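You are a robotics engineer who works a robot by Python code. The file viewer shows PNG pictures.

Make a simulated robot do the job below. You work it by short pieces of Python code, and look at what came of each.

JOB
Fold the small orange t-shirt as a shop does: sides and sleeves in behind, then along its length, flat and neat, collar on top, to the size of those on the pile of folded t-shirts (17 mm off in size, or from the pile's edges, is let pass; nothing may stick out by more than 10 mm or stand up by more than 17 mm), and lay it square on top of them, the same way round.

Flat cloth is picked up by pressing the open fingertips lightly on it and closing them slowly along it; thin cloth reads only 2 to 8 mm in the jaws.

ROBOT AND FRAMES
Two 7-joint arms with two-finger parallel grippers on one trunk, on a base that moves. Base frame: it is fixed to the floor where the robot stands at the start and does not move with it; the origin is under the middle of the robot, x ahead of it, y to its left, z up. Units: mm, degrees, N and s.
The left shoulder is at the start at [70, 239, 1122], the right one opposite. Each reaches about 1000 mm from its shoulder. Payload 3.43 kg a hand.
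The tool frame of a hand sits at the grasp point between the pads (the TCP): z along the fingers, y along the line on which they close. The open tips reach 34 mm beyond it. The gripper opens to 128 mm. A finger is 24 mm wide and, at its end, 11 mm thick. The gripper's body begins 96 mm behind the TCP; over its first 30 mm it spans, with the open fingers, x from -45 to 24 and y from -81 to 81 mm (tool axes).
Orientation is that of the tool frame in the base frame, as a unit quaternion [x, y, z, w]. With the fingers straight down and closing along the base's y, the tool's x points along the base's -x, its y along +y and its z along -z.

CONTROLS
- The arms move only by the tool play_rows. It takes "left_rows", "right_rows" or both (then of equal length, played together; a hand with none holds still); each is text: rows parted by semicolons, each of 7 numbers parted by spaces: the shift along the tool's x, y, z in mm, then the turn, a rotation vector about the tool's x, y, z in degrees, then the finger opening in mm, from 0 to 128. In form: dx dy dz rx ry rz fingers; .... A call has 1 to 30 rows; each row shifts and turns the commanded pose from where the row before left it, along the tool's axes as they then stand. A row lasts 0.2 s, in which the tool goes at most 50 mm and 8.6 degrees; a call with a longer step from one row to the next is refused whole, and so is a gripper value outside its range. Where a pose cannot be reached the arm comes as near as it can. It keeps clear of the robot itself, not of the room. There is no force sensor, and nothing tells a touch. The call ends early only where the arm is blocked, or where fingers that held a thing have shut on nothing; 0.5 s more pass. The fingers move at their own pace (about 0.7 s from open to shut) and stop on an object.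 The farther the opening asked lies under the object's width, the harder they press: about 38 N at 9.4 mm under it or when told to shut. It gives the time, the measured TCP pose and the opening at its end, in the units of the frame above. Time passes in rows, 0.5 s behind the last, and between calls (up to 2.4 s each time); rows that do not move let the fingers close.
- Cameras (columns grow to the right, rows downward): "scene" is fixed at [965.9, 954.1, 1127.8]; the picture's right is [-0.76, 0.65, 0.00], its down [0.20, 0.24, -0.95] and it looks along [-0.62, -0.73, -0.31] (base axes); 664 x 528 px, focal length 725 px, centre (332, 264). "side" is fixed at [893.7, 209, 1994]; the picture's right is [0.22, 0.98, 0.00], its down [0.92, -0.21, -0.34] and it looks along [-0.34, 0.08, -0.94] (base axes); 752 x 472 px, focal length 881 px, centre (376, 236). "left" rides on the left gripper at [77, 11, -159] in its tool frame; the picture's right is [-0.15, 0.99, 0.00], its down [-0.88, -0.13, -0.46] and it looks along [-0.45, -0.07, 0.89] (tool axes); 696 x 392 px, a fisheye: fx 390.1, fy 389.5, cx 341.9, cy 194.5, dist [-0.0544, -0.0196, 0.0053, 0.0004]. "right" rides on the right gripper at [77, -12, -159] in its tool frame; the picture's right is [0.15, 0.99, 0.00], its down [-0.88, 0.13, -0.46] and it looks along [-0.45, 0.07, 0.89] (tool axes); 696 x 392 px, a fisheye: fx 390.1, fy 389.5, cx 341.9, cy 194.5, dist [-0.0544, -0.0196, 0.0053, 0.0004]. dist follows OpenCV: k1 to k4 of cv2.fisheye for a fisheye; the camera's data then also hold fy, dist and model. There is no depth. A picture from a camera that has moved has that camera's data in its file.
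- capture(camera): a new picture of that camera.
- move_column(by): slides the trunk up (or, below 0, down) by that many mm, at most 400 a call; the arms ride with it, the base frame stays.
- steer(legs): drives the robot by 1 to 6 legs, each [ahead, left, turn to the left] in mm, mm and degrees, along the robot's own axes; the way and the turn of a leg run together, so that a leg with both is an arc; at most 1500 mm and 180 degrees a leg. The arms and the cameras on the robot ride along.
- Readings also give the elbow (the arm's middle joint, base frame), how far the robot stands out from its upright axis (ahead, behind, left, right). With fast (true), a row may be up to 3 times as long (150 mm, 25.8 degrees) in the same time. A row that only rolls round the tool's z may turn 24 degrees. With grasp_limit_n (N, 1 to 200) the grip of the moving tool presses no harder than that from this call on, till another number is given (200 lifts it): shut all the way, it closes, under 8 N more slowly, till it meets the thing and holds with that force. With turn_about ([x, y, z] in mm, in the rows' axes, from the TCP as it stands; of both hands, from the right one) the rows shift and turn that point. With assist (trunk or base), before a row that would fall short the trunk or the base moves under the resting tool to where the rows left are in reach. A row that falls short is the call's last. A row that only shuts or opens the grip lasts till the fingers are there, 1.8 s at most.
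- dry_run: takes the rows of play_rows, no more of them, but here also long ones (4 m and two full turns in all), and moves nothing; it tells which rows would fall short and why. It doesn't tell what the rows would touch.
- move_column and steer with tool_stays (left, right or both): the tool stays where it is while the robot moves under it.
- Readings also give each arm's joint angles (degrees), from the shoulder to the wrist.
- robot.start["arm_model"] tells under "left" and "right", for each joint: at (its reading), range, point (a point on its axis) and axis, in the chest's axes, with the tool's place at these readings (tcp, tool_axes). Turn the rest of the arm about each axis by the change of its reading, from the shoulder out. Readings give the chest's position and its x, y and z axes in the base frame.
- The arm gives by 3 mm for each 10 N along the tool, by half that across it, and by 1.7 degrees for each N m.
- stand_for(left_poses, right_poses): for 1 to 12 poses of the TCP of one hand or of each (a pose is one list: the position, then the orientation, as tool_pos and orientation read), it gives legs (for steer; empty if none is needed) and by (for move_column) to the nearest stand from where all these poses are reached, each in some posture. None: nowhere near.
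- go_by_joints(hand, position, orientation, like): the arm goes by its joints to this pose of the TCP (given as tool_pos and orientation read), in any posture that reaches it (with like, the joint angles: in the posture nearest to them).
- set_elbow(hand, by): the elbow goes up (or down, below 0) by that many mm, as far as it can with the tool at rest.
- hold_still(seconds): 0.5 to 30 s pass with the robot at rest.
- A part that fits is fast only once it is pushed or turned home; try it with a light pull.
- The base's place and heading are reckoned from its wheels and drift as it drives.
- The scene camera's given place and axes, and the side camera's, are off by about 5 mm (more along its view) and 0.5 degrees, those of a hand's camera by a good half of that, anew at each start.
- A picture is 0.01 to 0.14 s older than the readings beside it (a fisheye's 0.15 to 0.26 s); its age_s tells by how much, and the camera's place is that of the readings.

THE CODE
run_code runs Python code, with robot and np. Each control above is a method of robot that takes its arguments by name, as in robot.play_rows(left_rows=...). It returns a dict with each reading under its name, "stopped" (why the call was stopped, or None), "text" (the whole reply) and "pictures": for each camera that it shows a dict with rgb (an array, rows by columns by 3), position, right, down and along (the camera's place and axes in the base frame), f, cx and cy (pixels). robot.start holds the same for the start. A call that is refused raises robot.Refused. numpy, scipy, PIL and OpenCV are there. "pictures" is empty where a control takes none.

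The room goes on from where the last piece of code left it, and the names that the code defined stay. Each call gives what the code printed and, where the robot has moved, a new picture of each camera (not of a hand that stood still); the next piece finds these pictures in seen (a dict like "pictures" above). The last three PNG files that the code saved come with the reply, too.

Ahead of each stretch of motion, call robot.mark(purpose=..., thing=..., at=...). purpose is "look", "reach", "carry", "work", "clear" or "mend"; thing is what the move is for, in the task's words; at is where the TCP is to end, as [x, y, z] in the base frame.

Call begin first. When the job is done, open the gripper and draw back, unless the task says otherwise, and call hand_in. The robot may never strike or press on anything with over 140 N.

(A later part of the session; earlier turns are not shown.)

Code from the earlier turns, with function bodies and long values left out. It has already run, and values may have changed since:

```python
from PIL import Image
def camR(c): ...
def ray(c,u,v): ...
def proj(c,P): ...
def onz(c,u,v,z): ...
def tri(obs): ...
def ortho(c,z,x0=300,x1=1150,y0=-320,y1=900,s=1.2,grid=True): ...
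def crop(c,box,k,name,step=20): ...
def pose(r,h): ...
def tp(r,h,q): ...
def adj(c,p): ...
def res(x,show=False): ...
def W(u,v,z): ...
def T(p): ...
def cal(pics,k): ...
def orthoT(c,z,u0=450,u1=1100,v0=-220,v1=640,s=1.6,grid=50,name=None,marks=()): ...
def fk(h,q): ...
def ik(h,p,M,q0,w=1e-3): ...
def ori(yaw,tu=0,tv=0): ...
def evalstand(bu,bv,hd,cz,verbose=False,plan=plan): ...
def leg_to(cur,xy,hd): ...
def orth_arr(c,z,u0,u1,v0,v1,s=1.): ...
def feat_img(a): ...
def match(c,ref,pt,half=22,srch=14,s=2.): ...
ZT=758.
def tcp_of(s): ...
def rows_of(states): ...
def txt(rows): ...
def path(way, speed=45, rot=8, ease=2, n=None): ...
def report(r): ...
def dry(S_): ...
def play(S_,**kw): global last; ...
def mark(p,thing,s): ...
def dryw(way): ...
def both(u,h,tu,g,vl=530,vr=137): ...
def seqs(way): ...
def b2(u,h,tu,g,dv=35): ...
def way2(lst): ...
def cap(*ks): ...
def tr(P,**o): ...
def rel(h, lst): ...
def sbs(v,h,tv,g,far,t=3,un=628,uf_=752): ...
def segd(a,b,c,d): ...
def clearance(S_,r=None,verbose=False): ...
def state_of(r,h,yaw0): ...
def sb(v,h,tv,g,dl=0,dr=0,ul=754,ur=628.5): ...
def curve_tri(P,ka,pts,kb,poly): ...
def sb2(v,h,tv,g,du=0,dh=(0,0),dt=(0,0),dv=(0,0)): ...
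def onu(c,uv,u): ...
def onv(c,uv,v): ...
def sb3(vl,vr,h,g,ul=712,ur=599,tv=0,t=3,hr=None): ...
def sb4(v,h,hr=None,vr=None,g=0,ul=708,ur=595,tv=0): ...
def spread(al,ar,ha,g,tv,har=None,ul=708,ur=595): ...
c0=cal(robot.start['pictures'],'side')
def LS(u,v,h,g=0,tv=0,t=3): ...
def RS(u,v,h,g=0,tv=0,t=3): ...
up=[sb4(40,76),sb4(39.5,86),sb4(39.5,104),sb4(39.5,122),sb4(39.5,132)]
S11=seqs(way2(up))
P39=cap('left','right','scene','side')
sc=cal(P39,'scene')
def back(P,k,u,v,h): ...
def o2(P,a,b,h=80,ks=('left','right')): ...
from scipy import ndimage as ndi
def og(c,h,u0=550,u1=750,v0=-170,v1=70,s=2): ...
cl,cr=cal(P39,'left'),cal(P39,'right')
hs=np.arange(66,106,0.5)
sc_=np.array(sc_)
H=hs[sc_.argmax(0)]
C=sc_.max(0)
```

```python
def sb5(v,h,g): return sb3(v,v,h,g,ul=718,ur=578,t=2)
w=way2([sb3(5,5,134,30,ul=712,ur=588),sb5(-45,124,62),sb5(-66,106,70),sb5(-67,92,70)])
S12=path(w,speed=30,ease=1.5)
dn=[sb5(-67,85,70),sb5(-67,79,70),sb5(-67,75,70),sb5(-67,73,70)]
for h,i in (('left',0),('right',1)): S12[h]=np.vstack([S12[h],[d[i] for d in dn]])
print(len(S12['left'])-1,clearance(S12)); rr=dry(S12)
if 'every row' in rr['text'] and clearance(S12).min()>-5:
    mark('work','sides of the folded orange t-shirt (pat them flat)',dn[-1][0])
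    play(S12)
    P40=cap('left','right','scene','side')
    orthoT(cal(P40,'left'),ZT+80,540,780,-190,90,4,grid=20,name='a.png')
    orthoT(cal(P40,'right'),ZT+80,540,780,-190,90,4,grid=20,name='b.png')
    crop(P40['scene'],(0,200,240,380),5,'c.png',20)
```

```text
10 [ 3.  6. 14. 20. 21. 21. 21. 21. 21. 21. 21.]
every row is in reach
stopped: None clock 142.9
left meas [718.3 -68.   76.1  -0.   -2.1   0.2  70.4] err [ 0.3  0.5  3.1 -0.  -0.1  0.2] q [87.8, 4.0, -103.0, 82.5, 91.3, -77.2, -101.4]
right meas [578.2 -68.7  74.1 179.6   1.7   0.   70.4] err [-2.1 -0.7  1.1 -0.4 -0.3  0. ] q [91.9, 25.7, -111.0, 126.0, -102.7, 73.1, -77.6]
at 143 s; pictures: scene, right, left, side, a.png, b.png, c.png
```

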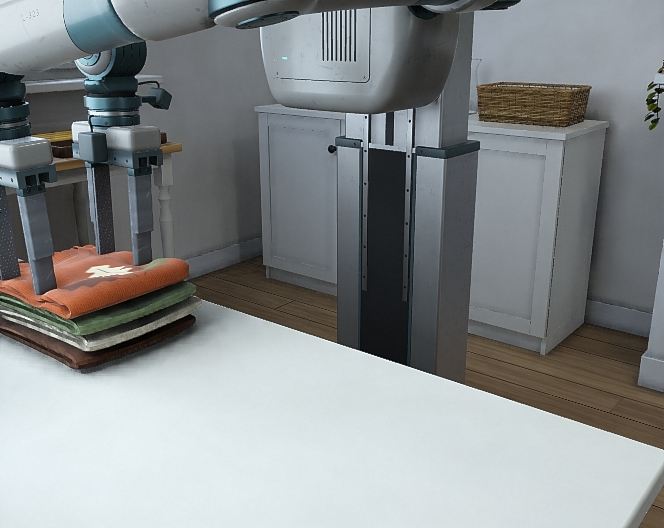

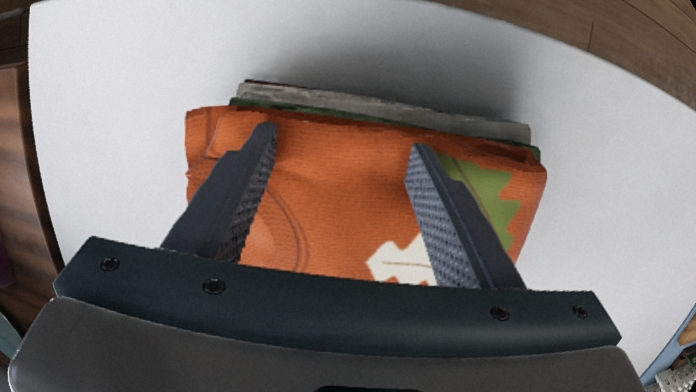

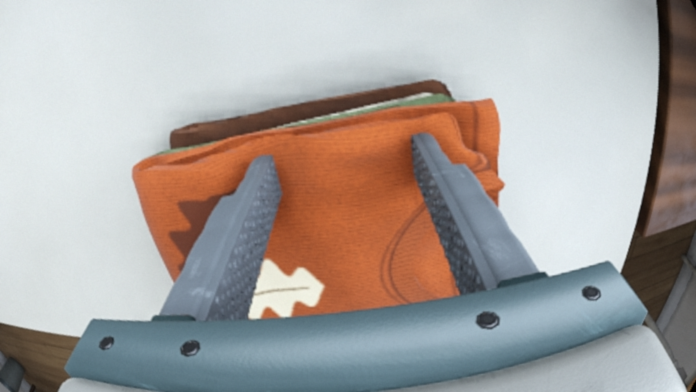

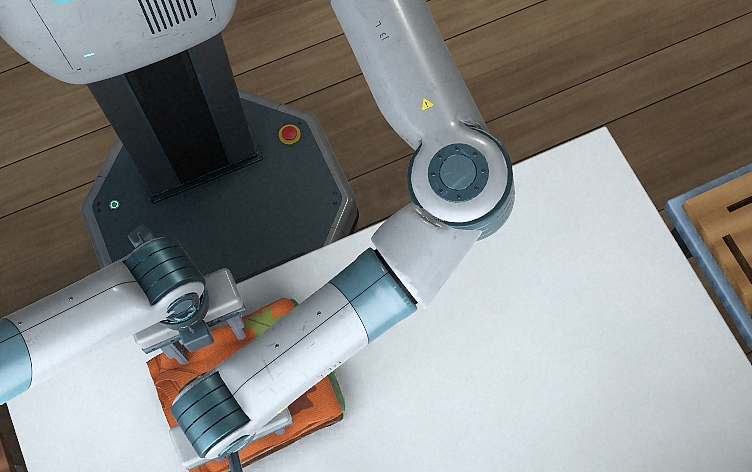

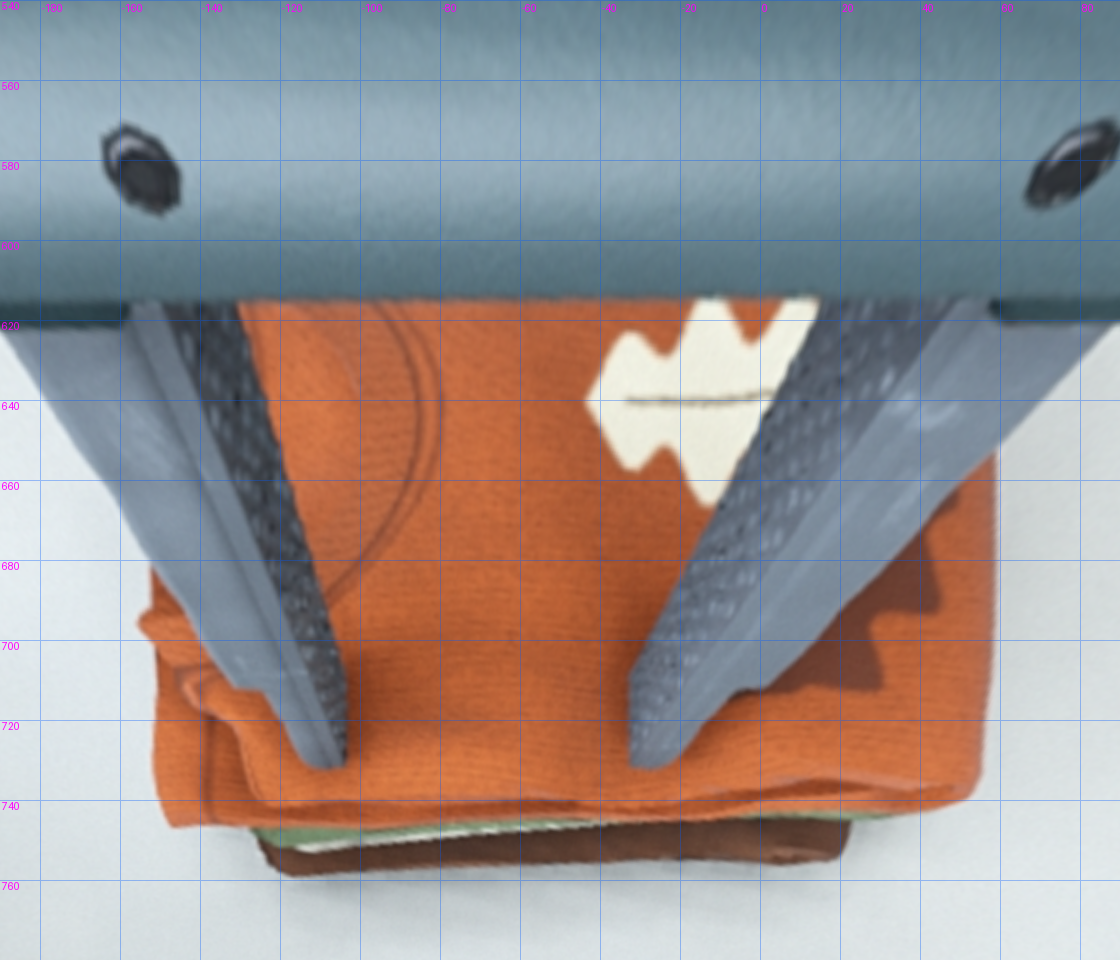

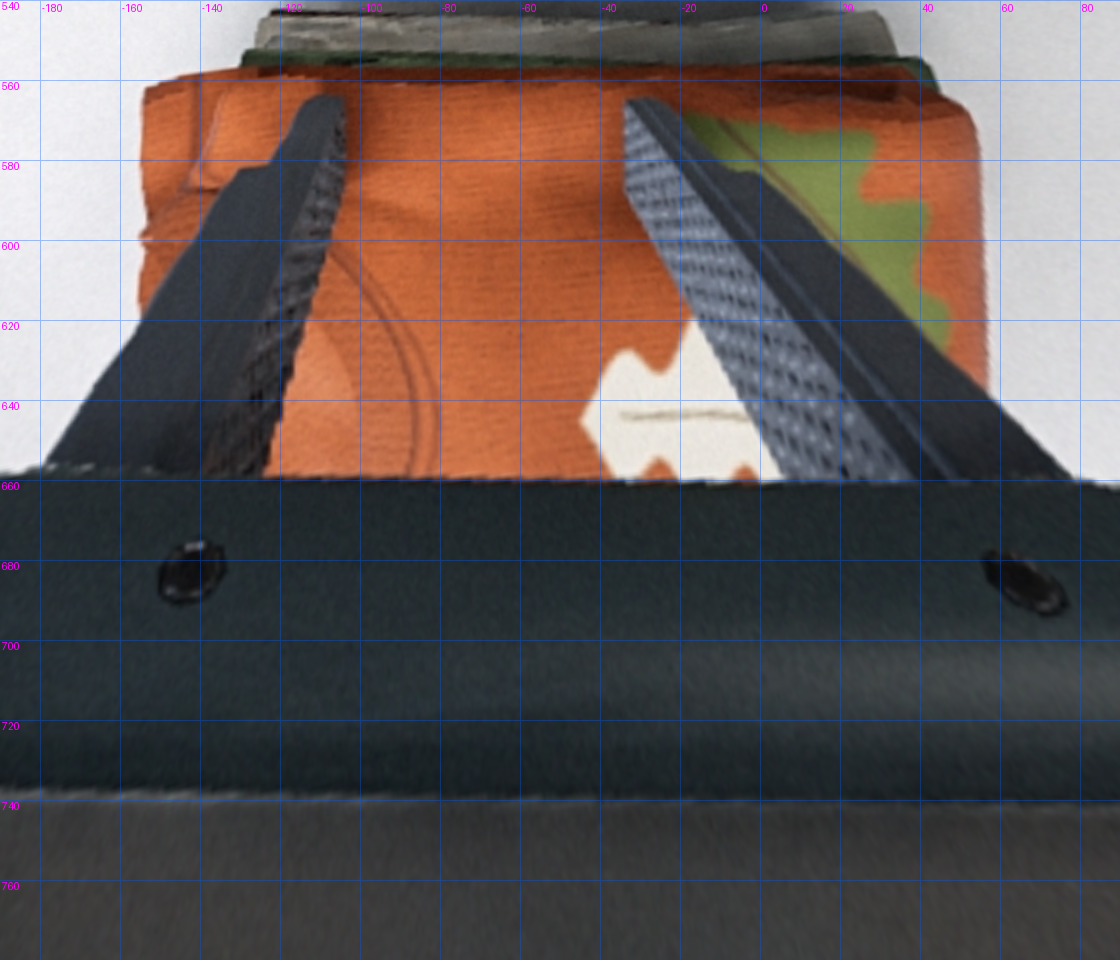

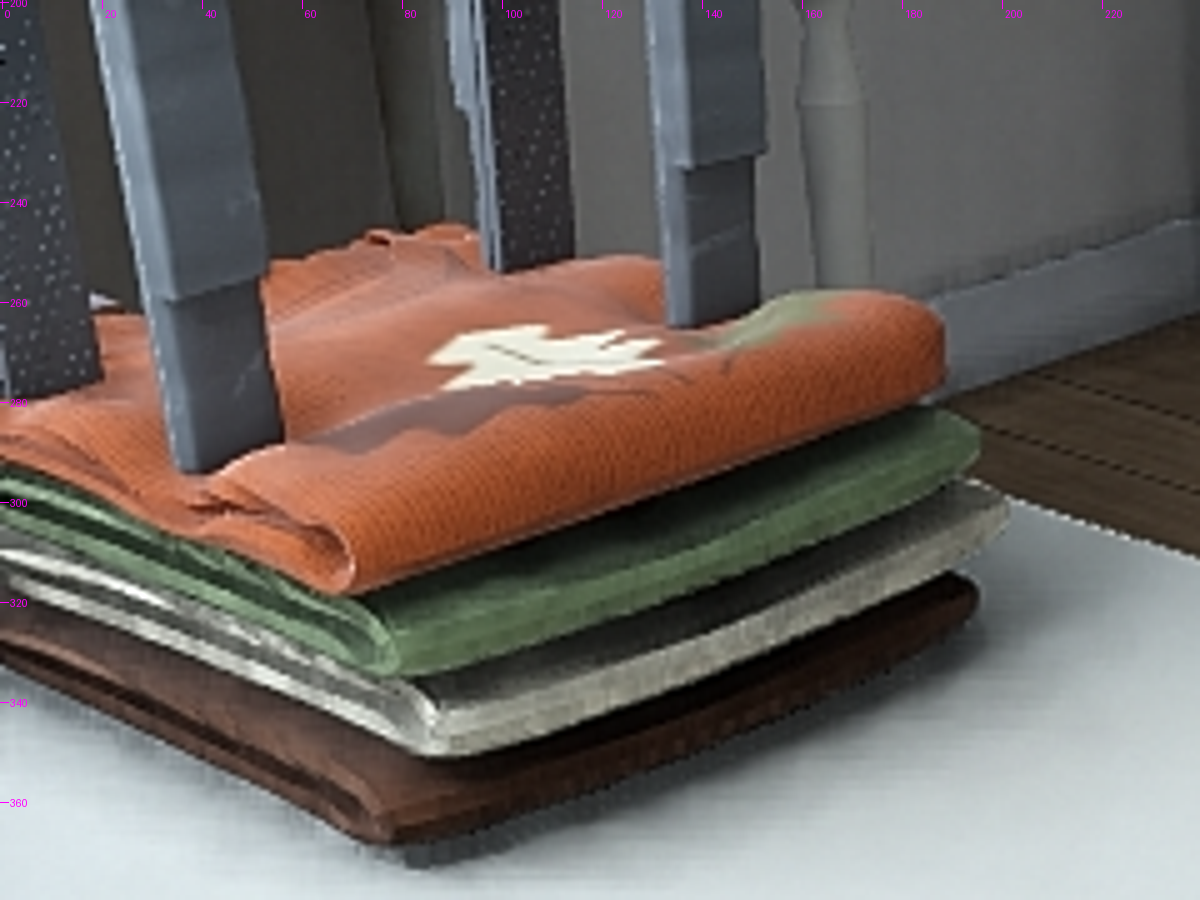

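```python
up=[sb3(-67,-67,72.5,70,ul=718,ur=578,t=2,hr=71),sb3(-67,-67,73,70,ul=718,ur=578,t=2,hr=71.5),sb5(-67,82,70),sb5(-67,102,70),sb5(-67,130,74),sb5(-67,155,80),sb5(-67,168,86)]
S13=seqs(way2(up))
mark('clear','orange t-shirt',up[-1][0])
play(S13)
P41=cap('left','right','scene','side')
orthoT(cal(P41,'left'),ZT+80,540,780,-190,90,4,grid=20,name='a.png')
orthoT(cal(P41,'right'),ZT+80,540,780,-190,90,4,grid=20,name='b.png')
crop(P41['scene'],(0,200,240,380),5,'c.png',20)
```

```text
stopped: None clock 145.4
left meas [718.  -67.9 168.8  -0.   -2.1   0.2  85.6] err [-0.   0.6  0.8 -0.  -0.1  0.2] q [95.4, 5.0, -98.8, 85.0, 97.9, -82.8, -101.0]
right meas [578.7 -68.7 167.9 179.6   1.7   0.2  86.4] err [-1.6 -0.7 -0.1 -0.4 -0.3  0.2] q [101.7, 27.0, -104.9, 128.5, -89.7, 76.3, -79.4]
at 145 s; pictures: scene, right, left, side, a.png, b.png, c.png
```

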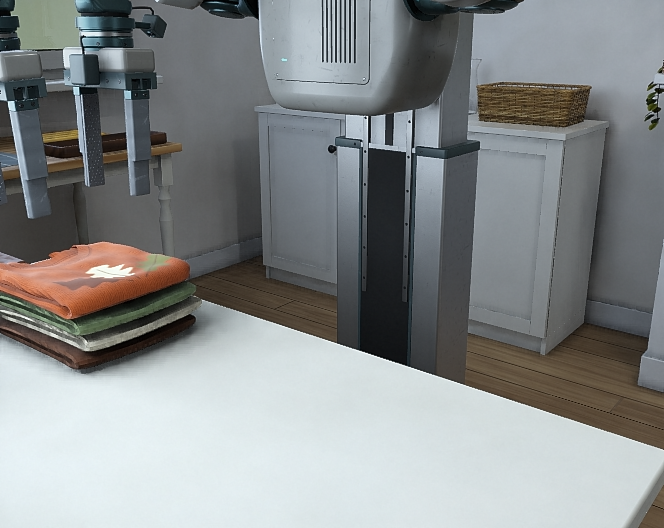

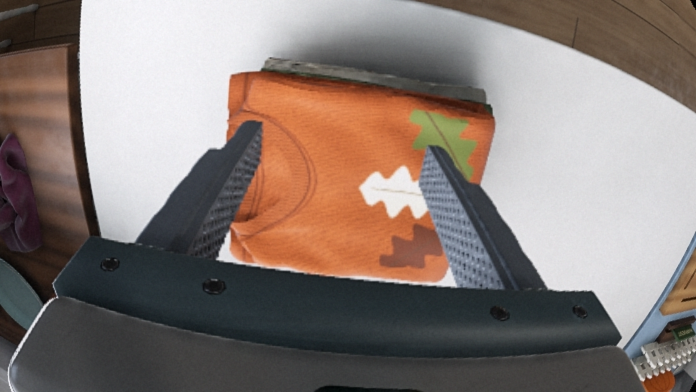

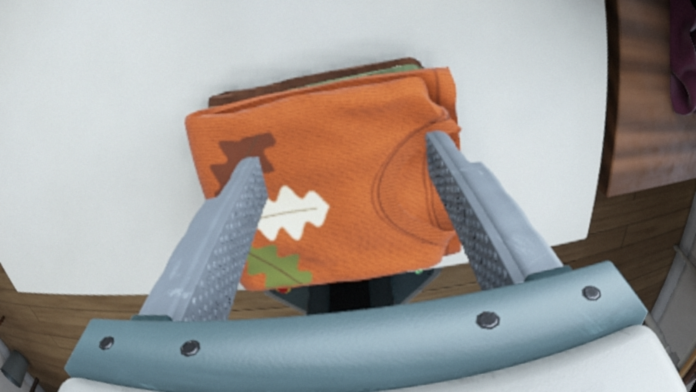

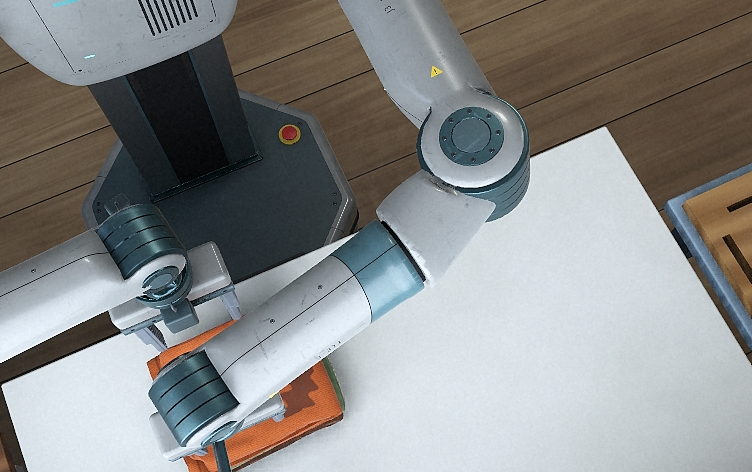

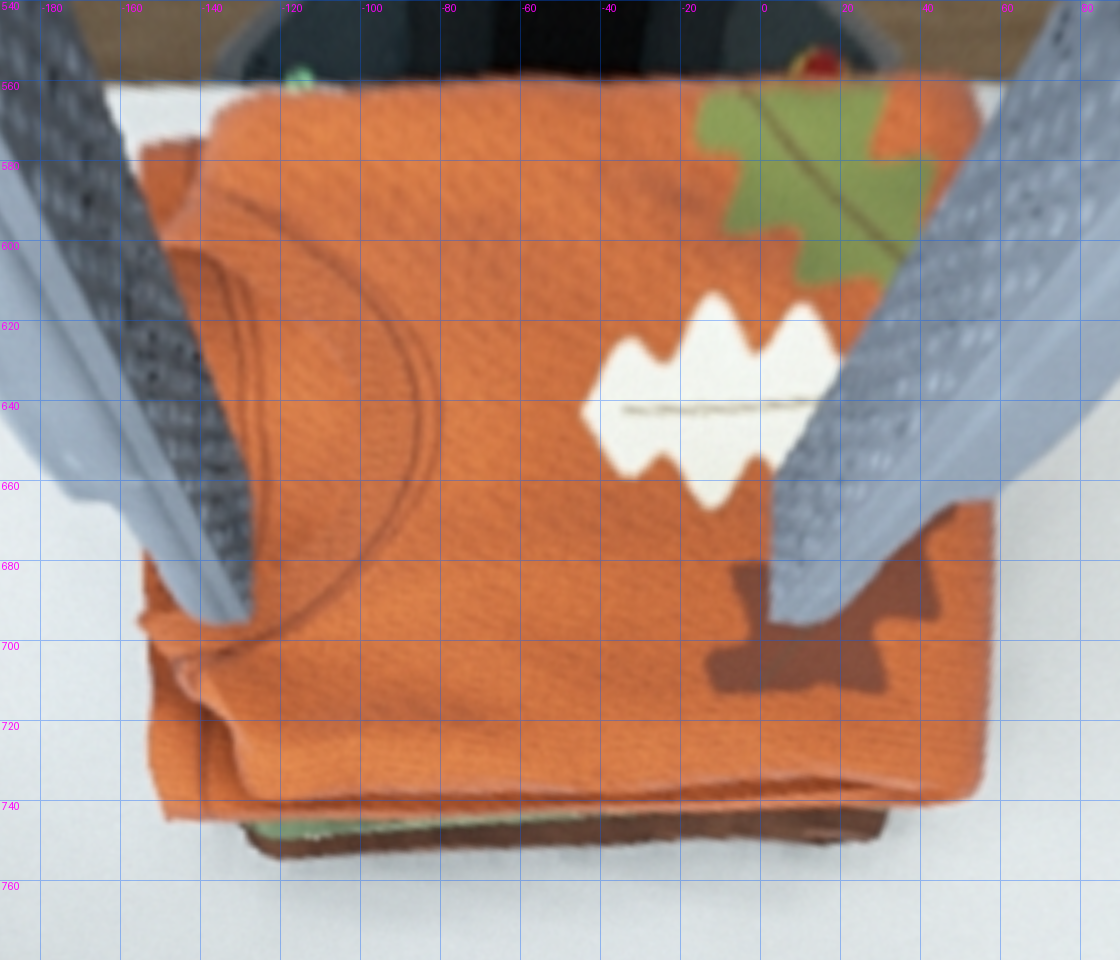

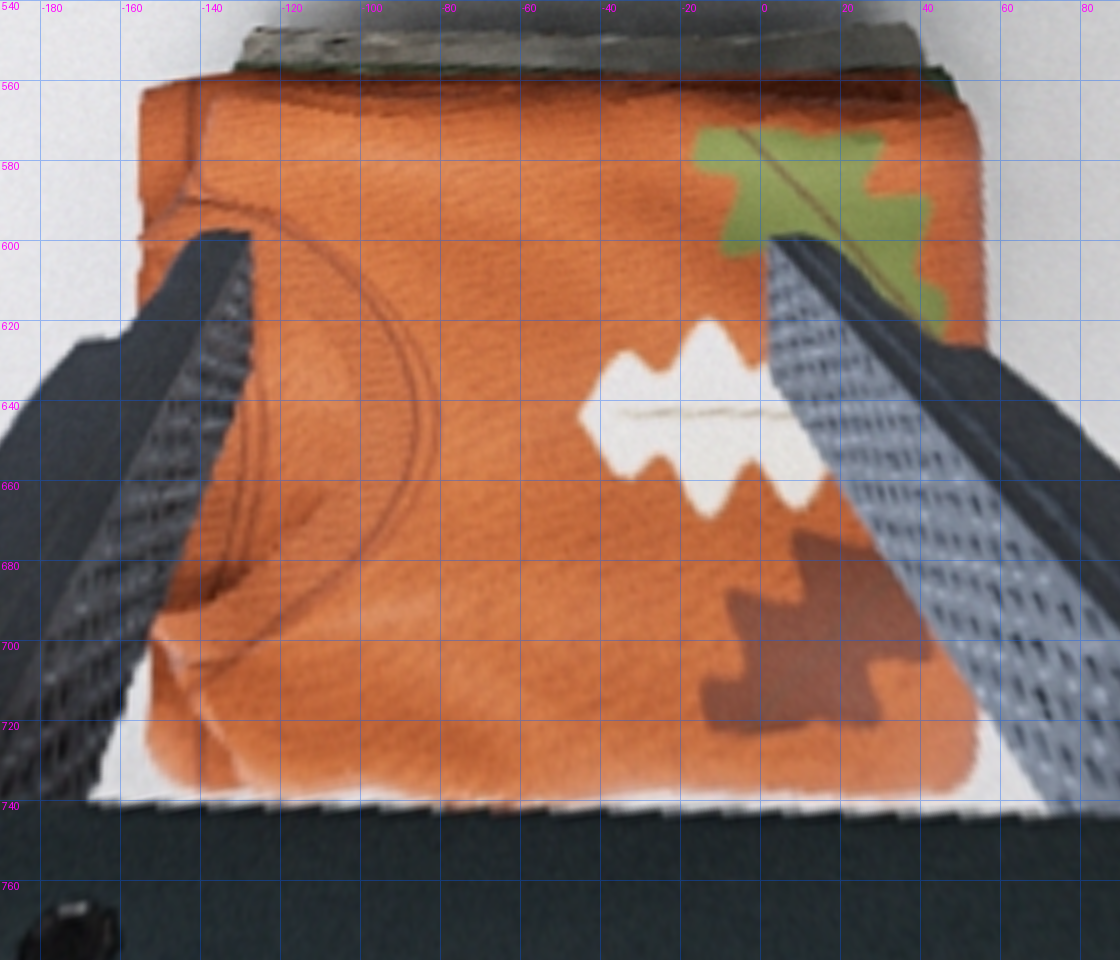

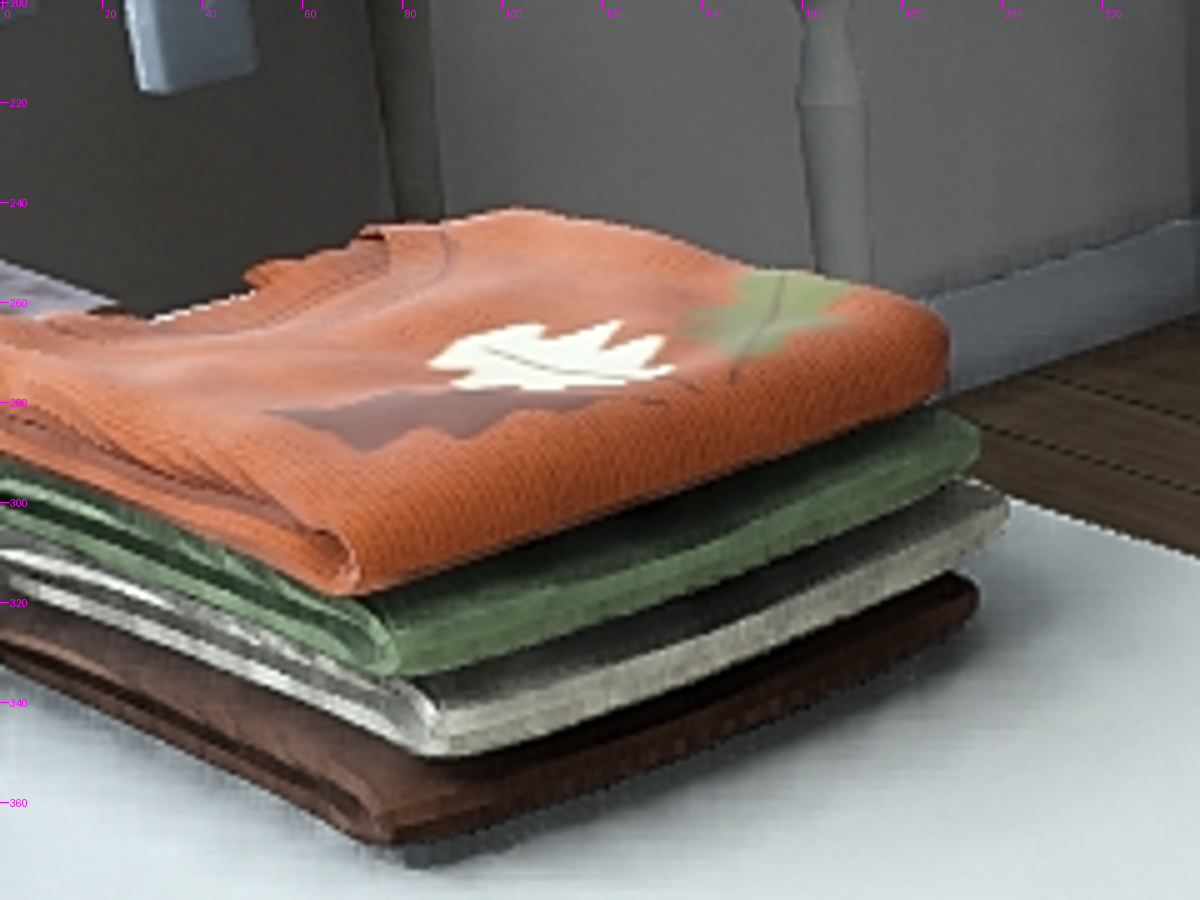

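```python
w={'left':[LS(722,-10,195,105,t=1),LS(705,120,220,128,t=0),LS(680,240,230,128,t=0)],
   'right':[RS(570,-110,195,105,t=1),RS(555,-190,220,128,t=0),RS(545,-260,230,128,t=0)]}
S14=path(w,speed=42,ease=2); print(len(S14['left'])-1,clearance(S14)); rr=dry(S14)
if 'every row' in rr['text'] and clearance(S14).min()>-5:
    mark('clear','orange t-shirt',w['left'][-1])
    play(S14)
    P42=cap('left','right','scene','side')
    a=orthoT(cal(P42,'side'),ZT+76,530,770,-190,100,3,grid=20); b=orthoT(c0,ZT+56,530,770,-190,100,3,grid=20)
    o=Image.new('RGB',(a.width*2,a.height)); o.paste(a,(0,0)); o.paste(b,(a.width,0)); o.save('a.png')
    crop(P42['scene'],(0,200,240,380),5,'c.png',20)
```

```text
10 [ 21.  22.  35.  67. 109. 143. 188. 239. 292. 334. 347.]
every row is in reach
stopped: None clock 147.9
left meas [678.7 239.8 231.1  -0.   -0.1   0.  125.6] err [-1.3  1.3  1.1 -0.  -0.1  0. ] q [103.0, 46.3, -98.7, 114.0, 98.4, -87.1, -113.2]
right meas [ 544.8 -260.5  229.7  180.    -0.1    0.2  128. ] err [-2.5  0.5 -0.3 -0.  -0.1  0.2] q [110.3, 59.2, -103.9, 137.8, -80.5, 84.6, -103.0]
at 148 s; pictures: scene, right, left, side, a.png, c.png
```

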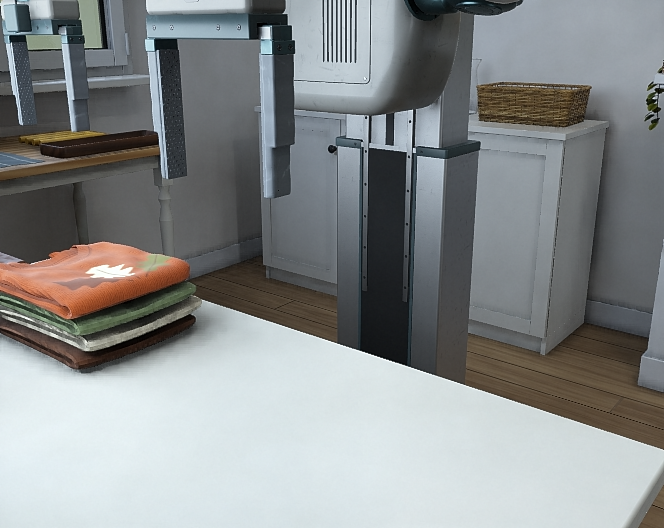

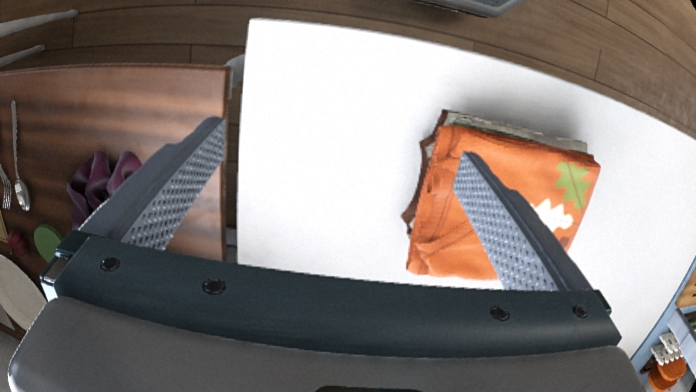

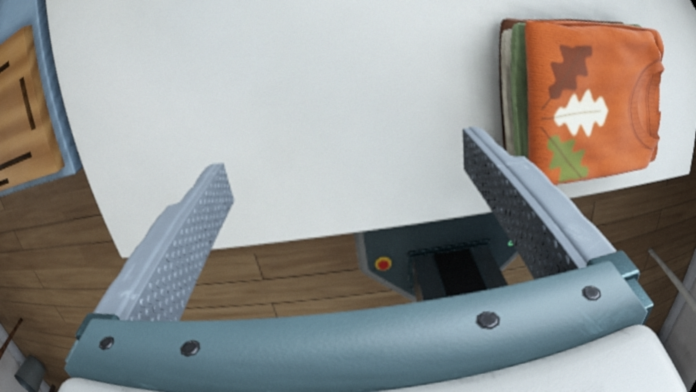

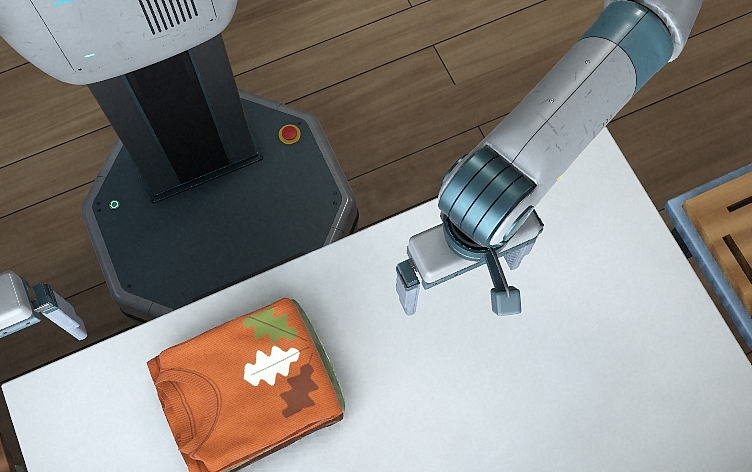

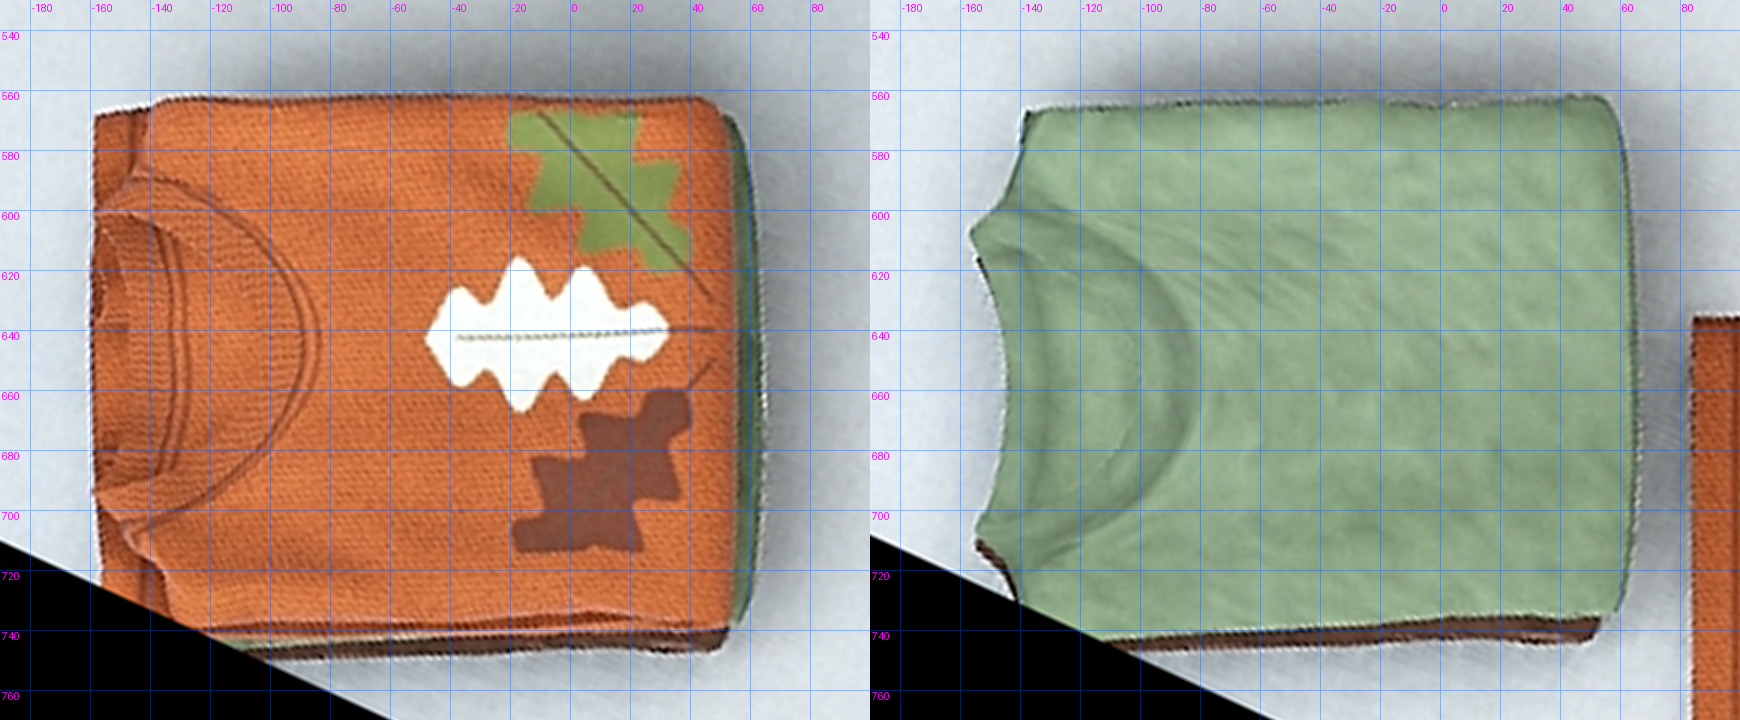

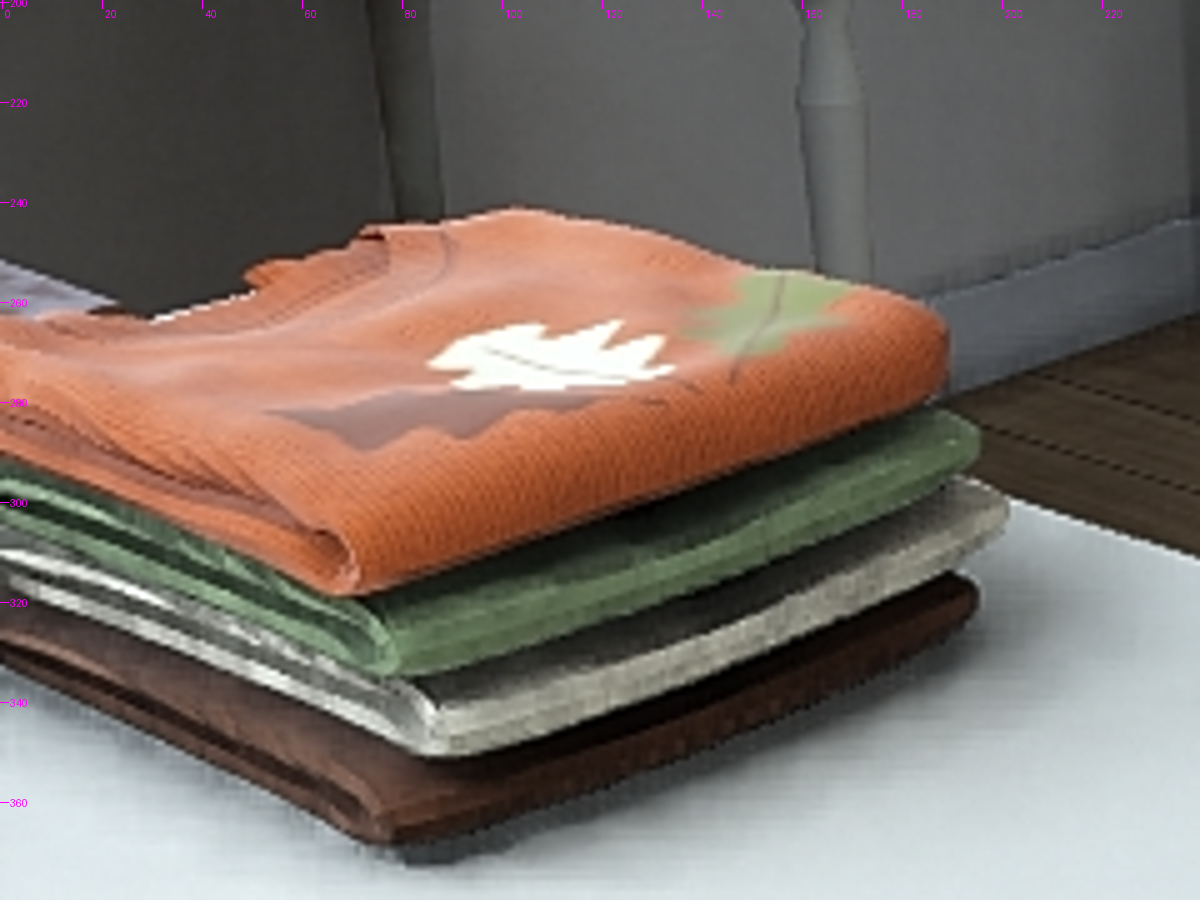

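```python
def sb6(v,h,hr=None): return sb3(v,v,h,128,ul=716,ur=582,t=2,tv=0.7,hr=hr)
w={'left':[LS(712,100,205,128,t=1),LS(720,-25,150,128,t=2,tv=.5),sb6(-46,112)[0],sb6(-46,94)[0]],
   'right':[RS(562,-150,205,128,t=1),RS(578,-62,150,128,t=2,tv=.5),sb6(-46,112)[1],sb6(-46,94)[1]]}
S15=path(w,speed=44,ease=2)
dn=[sb6(-46,85),sb6(-46,78,77),sb6(-46,74,73),sb6(-46,72.5,71)]
for h,i in (('left',0),('right',1)): S15[h]=np.vstack([S15[h],[d[i] for d in dn]])
print(len(S15['left'])-1,clearance(S15)); rr=dry(S15)
if 'every row' in rr['text'] and clearance(S15).min()>-5:
    mark('mend','folded orange t-shirt (slide it flush with the pile)',dn[-1][0])
    play(S15)
    P43=cap('left','right','scene','side')
    orthoT(cal(P43,'left'),ZT+72,540,780,-190,90,4,grid=20,name='a.png')
    orthoT(cal(P43,'right'),ZT+72,540,780,-190,90,4,grid=20,name='b.png')
    crop(P43['scene'],(0,200,240,380),5,'c.png',20)
```

```text
14 [347. 330. 280. 217. 162. 117.  71.  37.  20.  15.  15.  15.  15.  15.  15.]
every row is in reach
stopped: None clock 151.1
left meas [716.  -46.6  75.8   0.1  -1.8   0.5 125.6] err [-0.   0.9  3.3  0.1  0.2 -0.2] q [87.9, 6.7, -102.9, 85.7, 90.4, -77.5, -100.8]
right meas [582.  -45.8  73.4 179.8   2.    0.4 128. ] err [-2.3  1.2  2.4 -0.2 -0.  -0.3] q [91.5, 22.7, -110.1, 124.0, -102.3, 73.2, -76.6]
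at 151 s; pictures: scene, right, left, side, a.png, b.png, c.png
```

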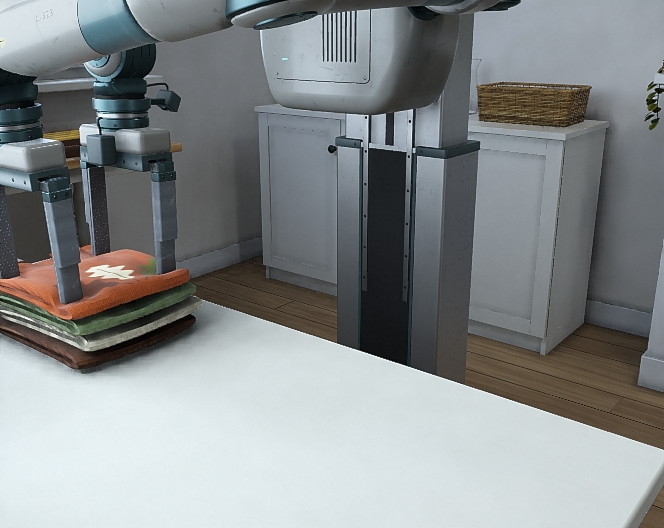

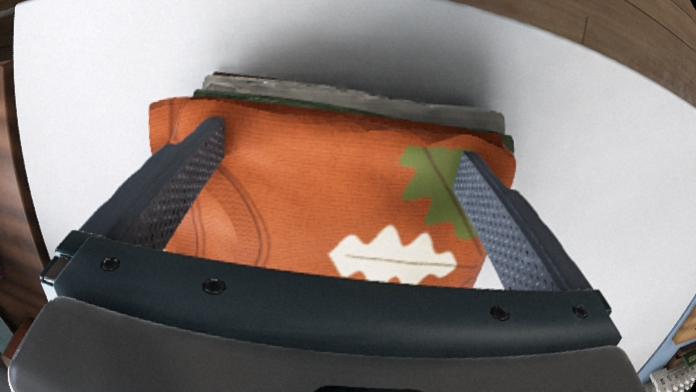

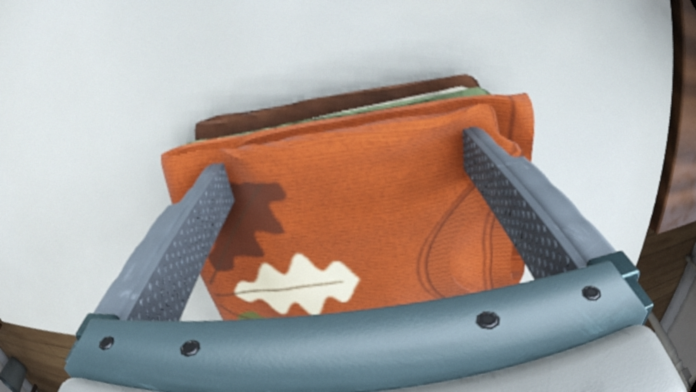

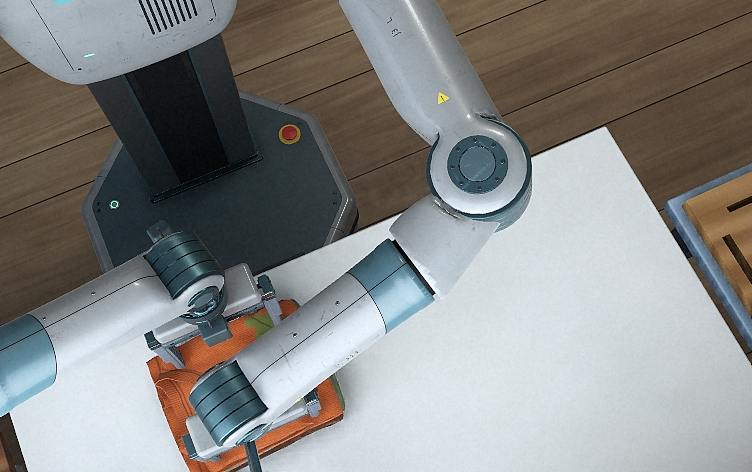

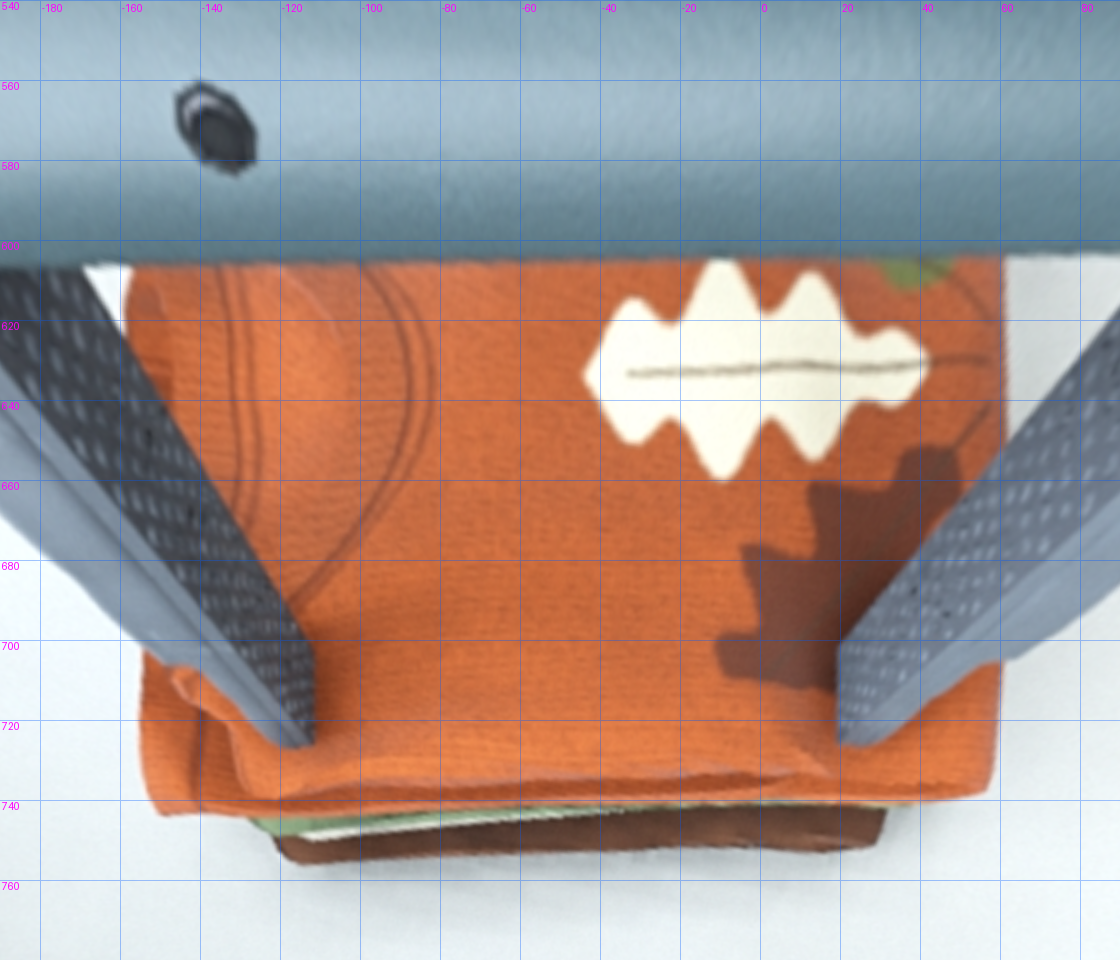

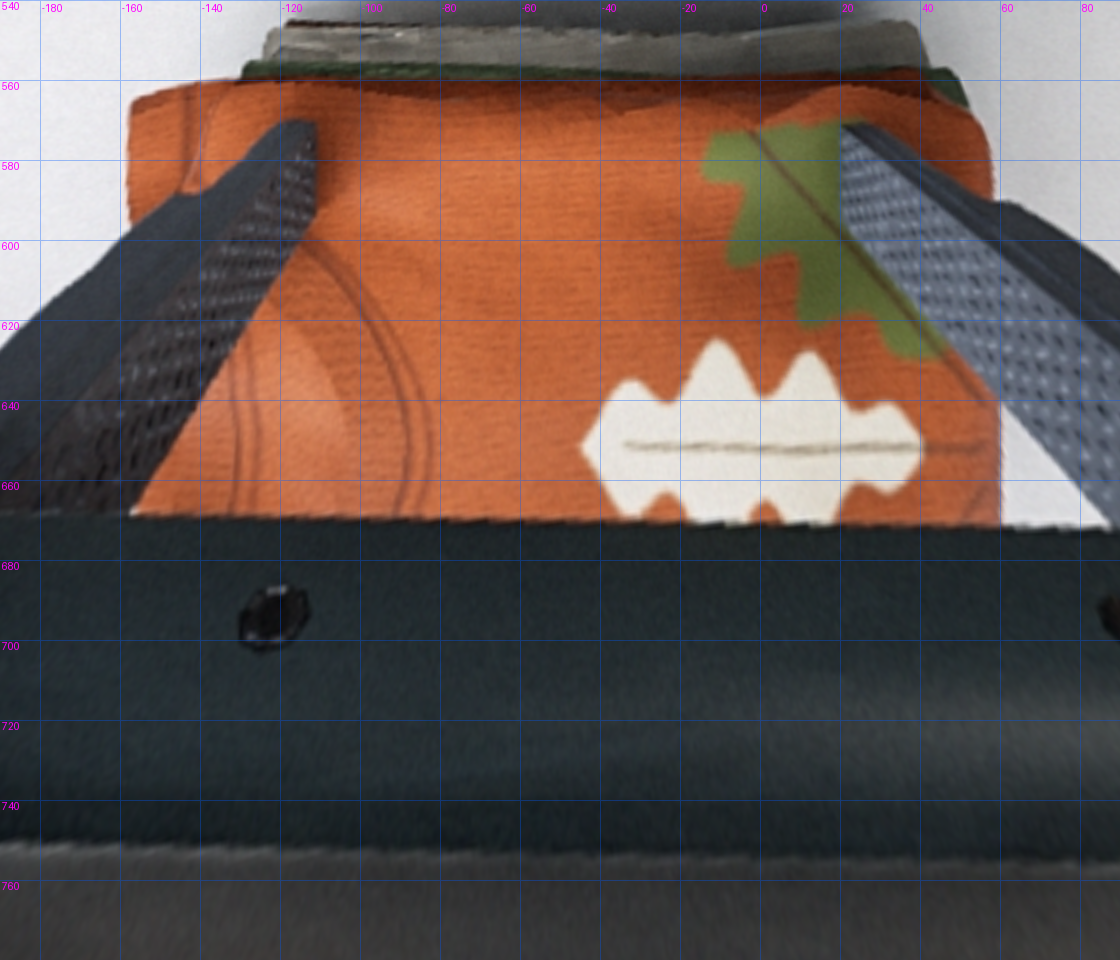

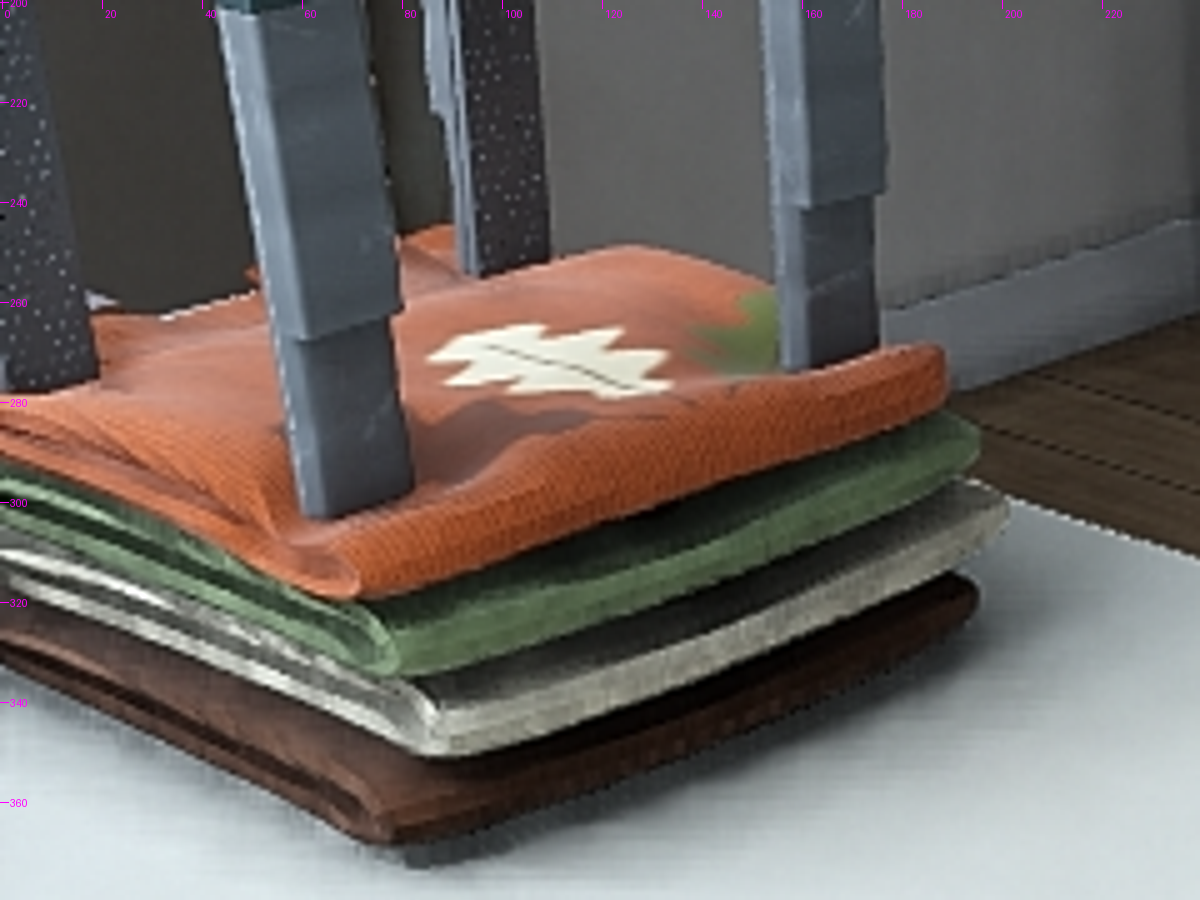

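```python
S16=seqs(way2([sb6(v,72.5,71) for v in (-44.5,-42.2,-39.8,-38)]))
mark('mend','folded orange t-shirt (slide it flush with the pile)',S16['left'][-1])
play(S16)
P44=cap('left','right','scene','side')
orthoT(cal(P44,'left'),ZT+72,540,780,-190,90,4,grid=20,name='a.png')
orthoT(cal(P44,'right'),ZT+72,540,780,-190,90,4,grid=20,name='b.png')
crop(P44['scene'],(0,200,240,380),5,'c.png',20)
```

```text
stopped: None clock 152.4
left meas [716.4 -39.9  75.3   0.1  -1.8   0.4 125.6] err [ 0.4 -0.4  2.8  0.1  0.2 -0.3] q [87.9, 7.8, -102.9, 86.7, 90.2, -77.4, -100.9]
right meas [582.1 -40.2  73.4 179.8   2.    0.4 128. ] err [-2.2 -1.2  2.4 -0.2 -0.  -0.3] q [91.4, 21.8, -109.8, 123.5, -102.2, 73.4, -76.2]
at 153 s; pictures: scene, right, left, side, a.png, b.png, c.png
```

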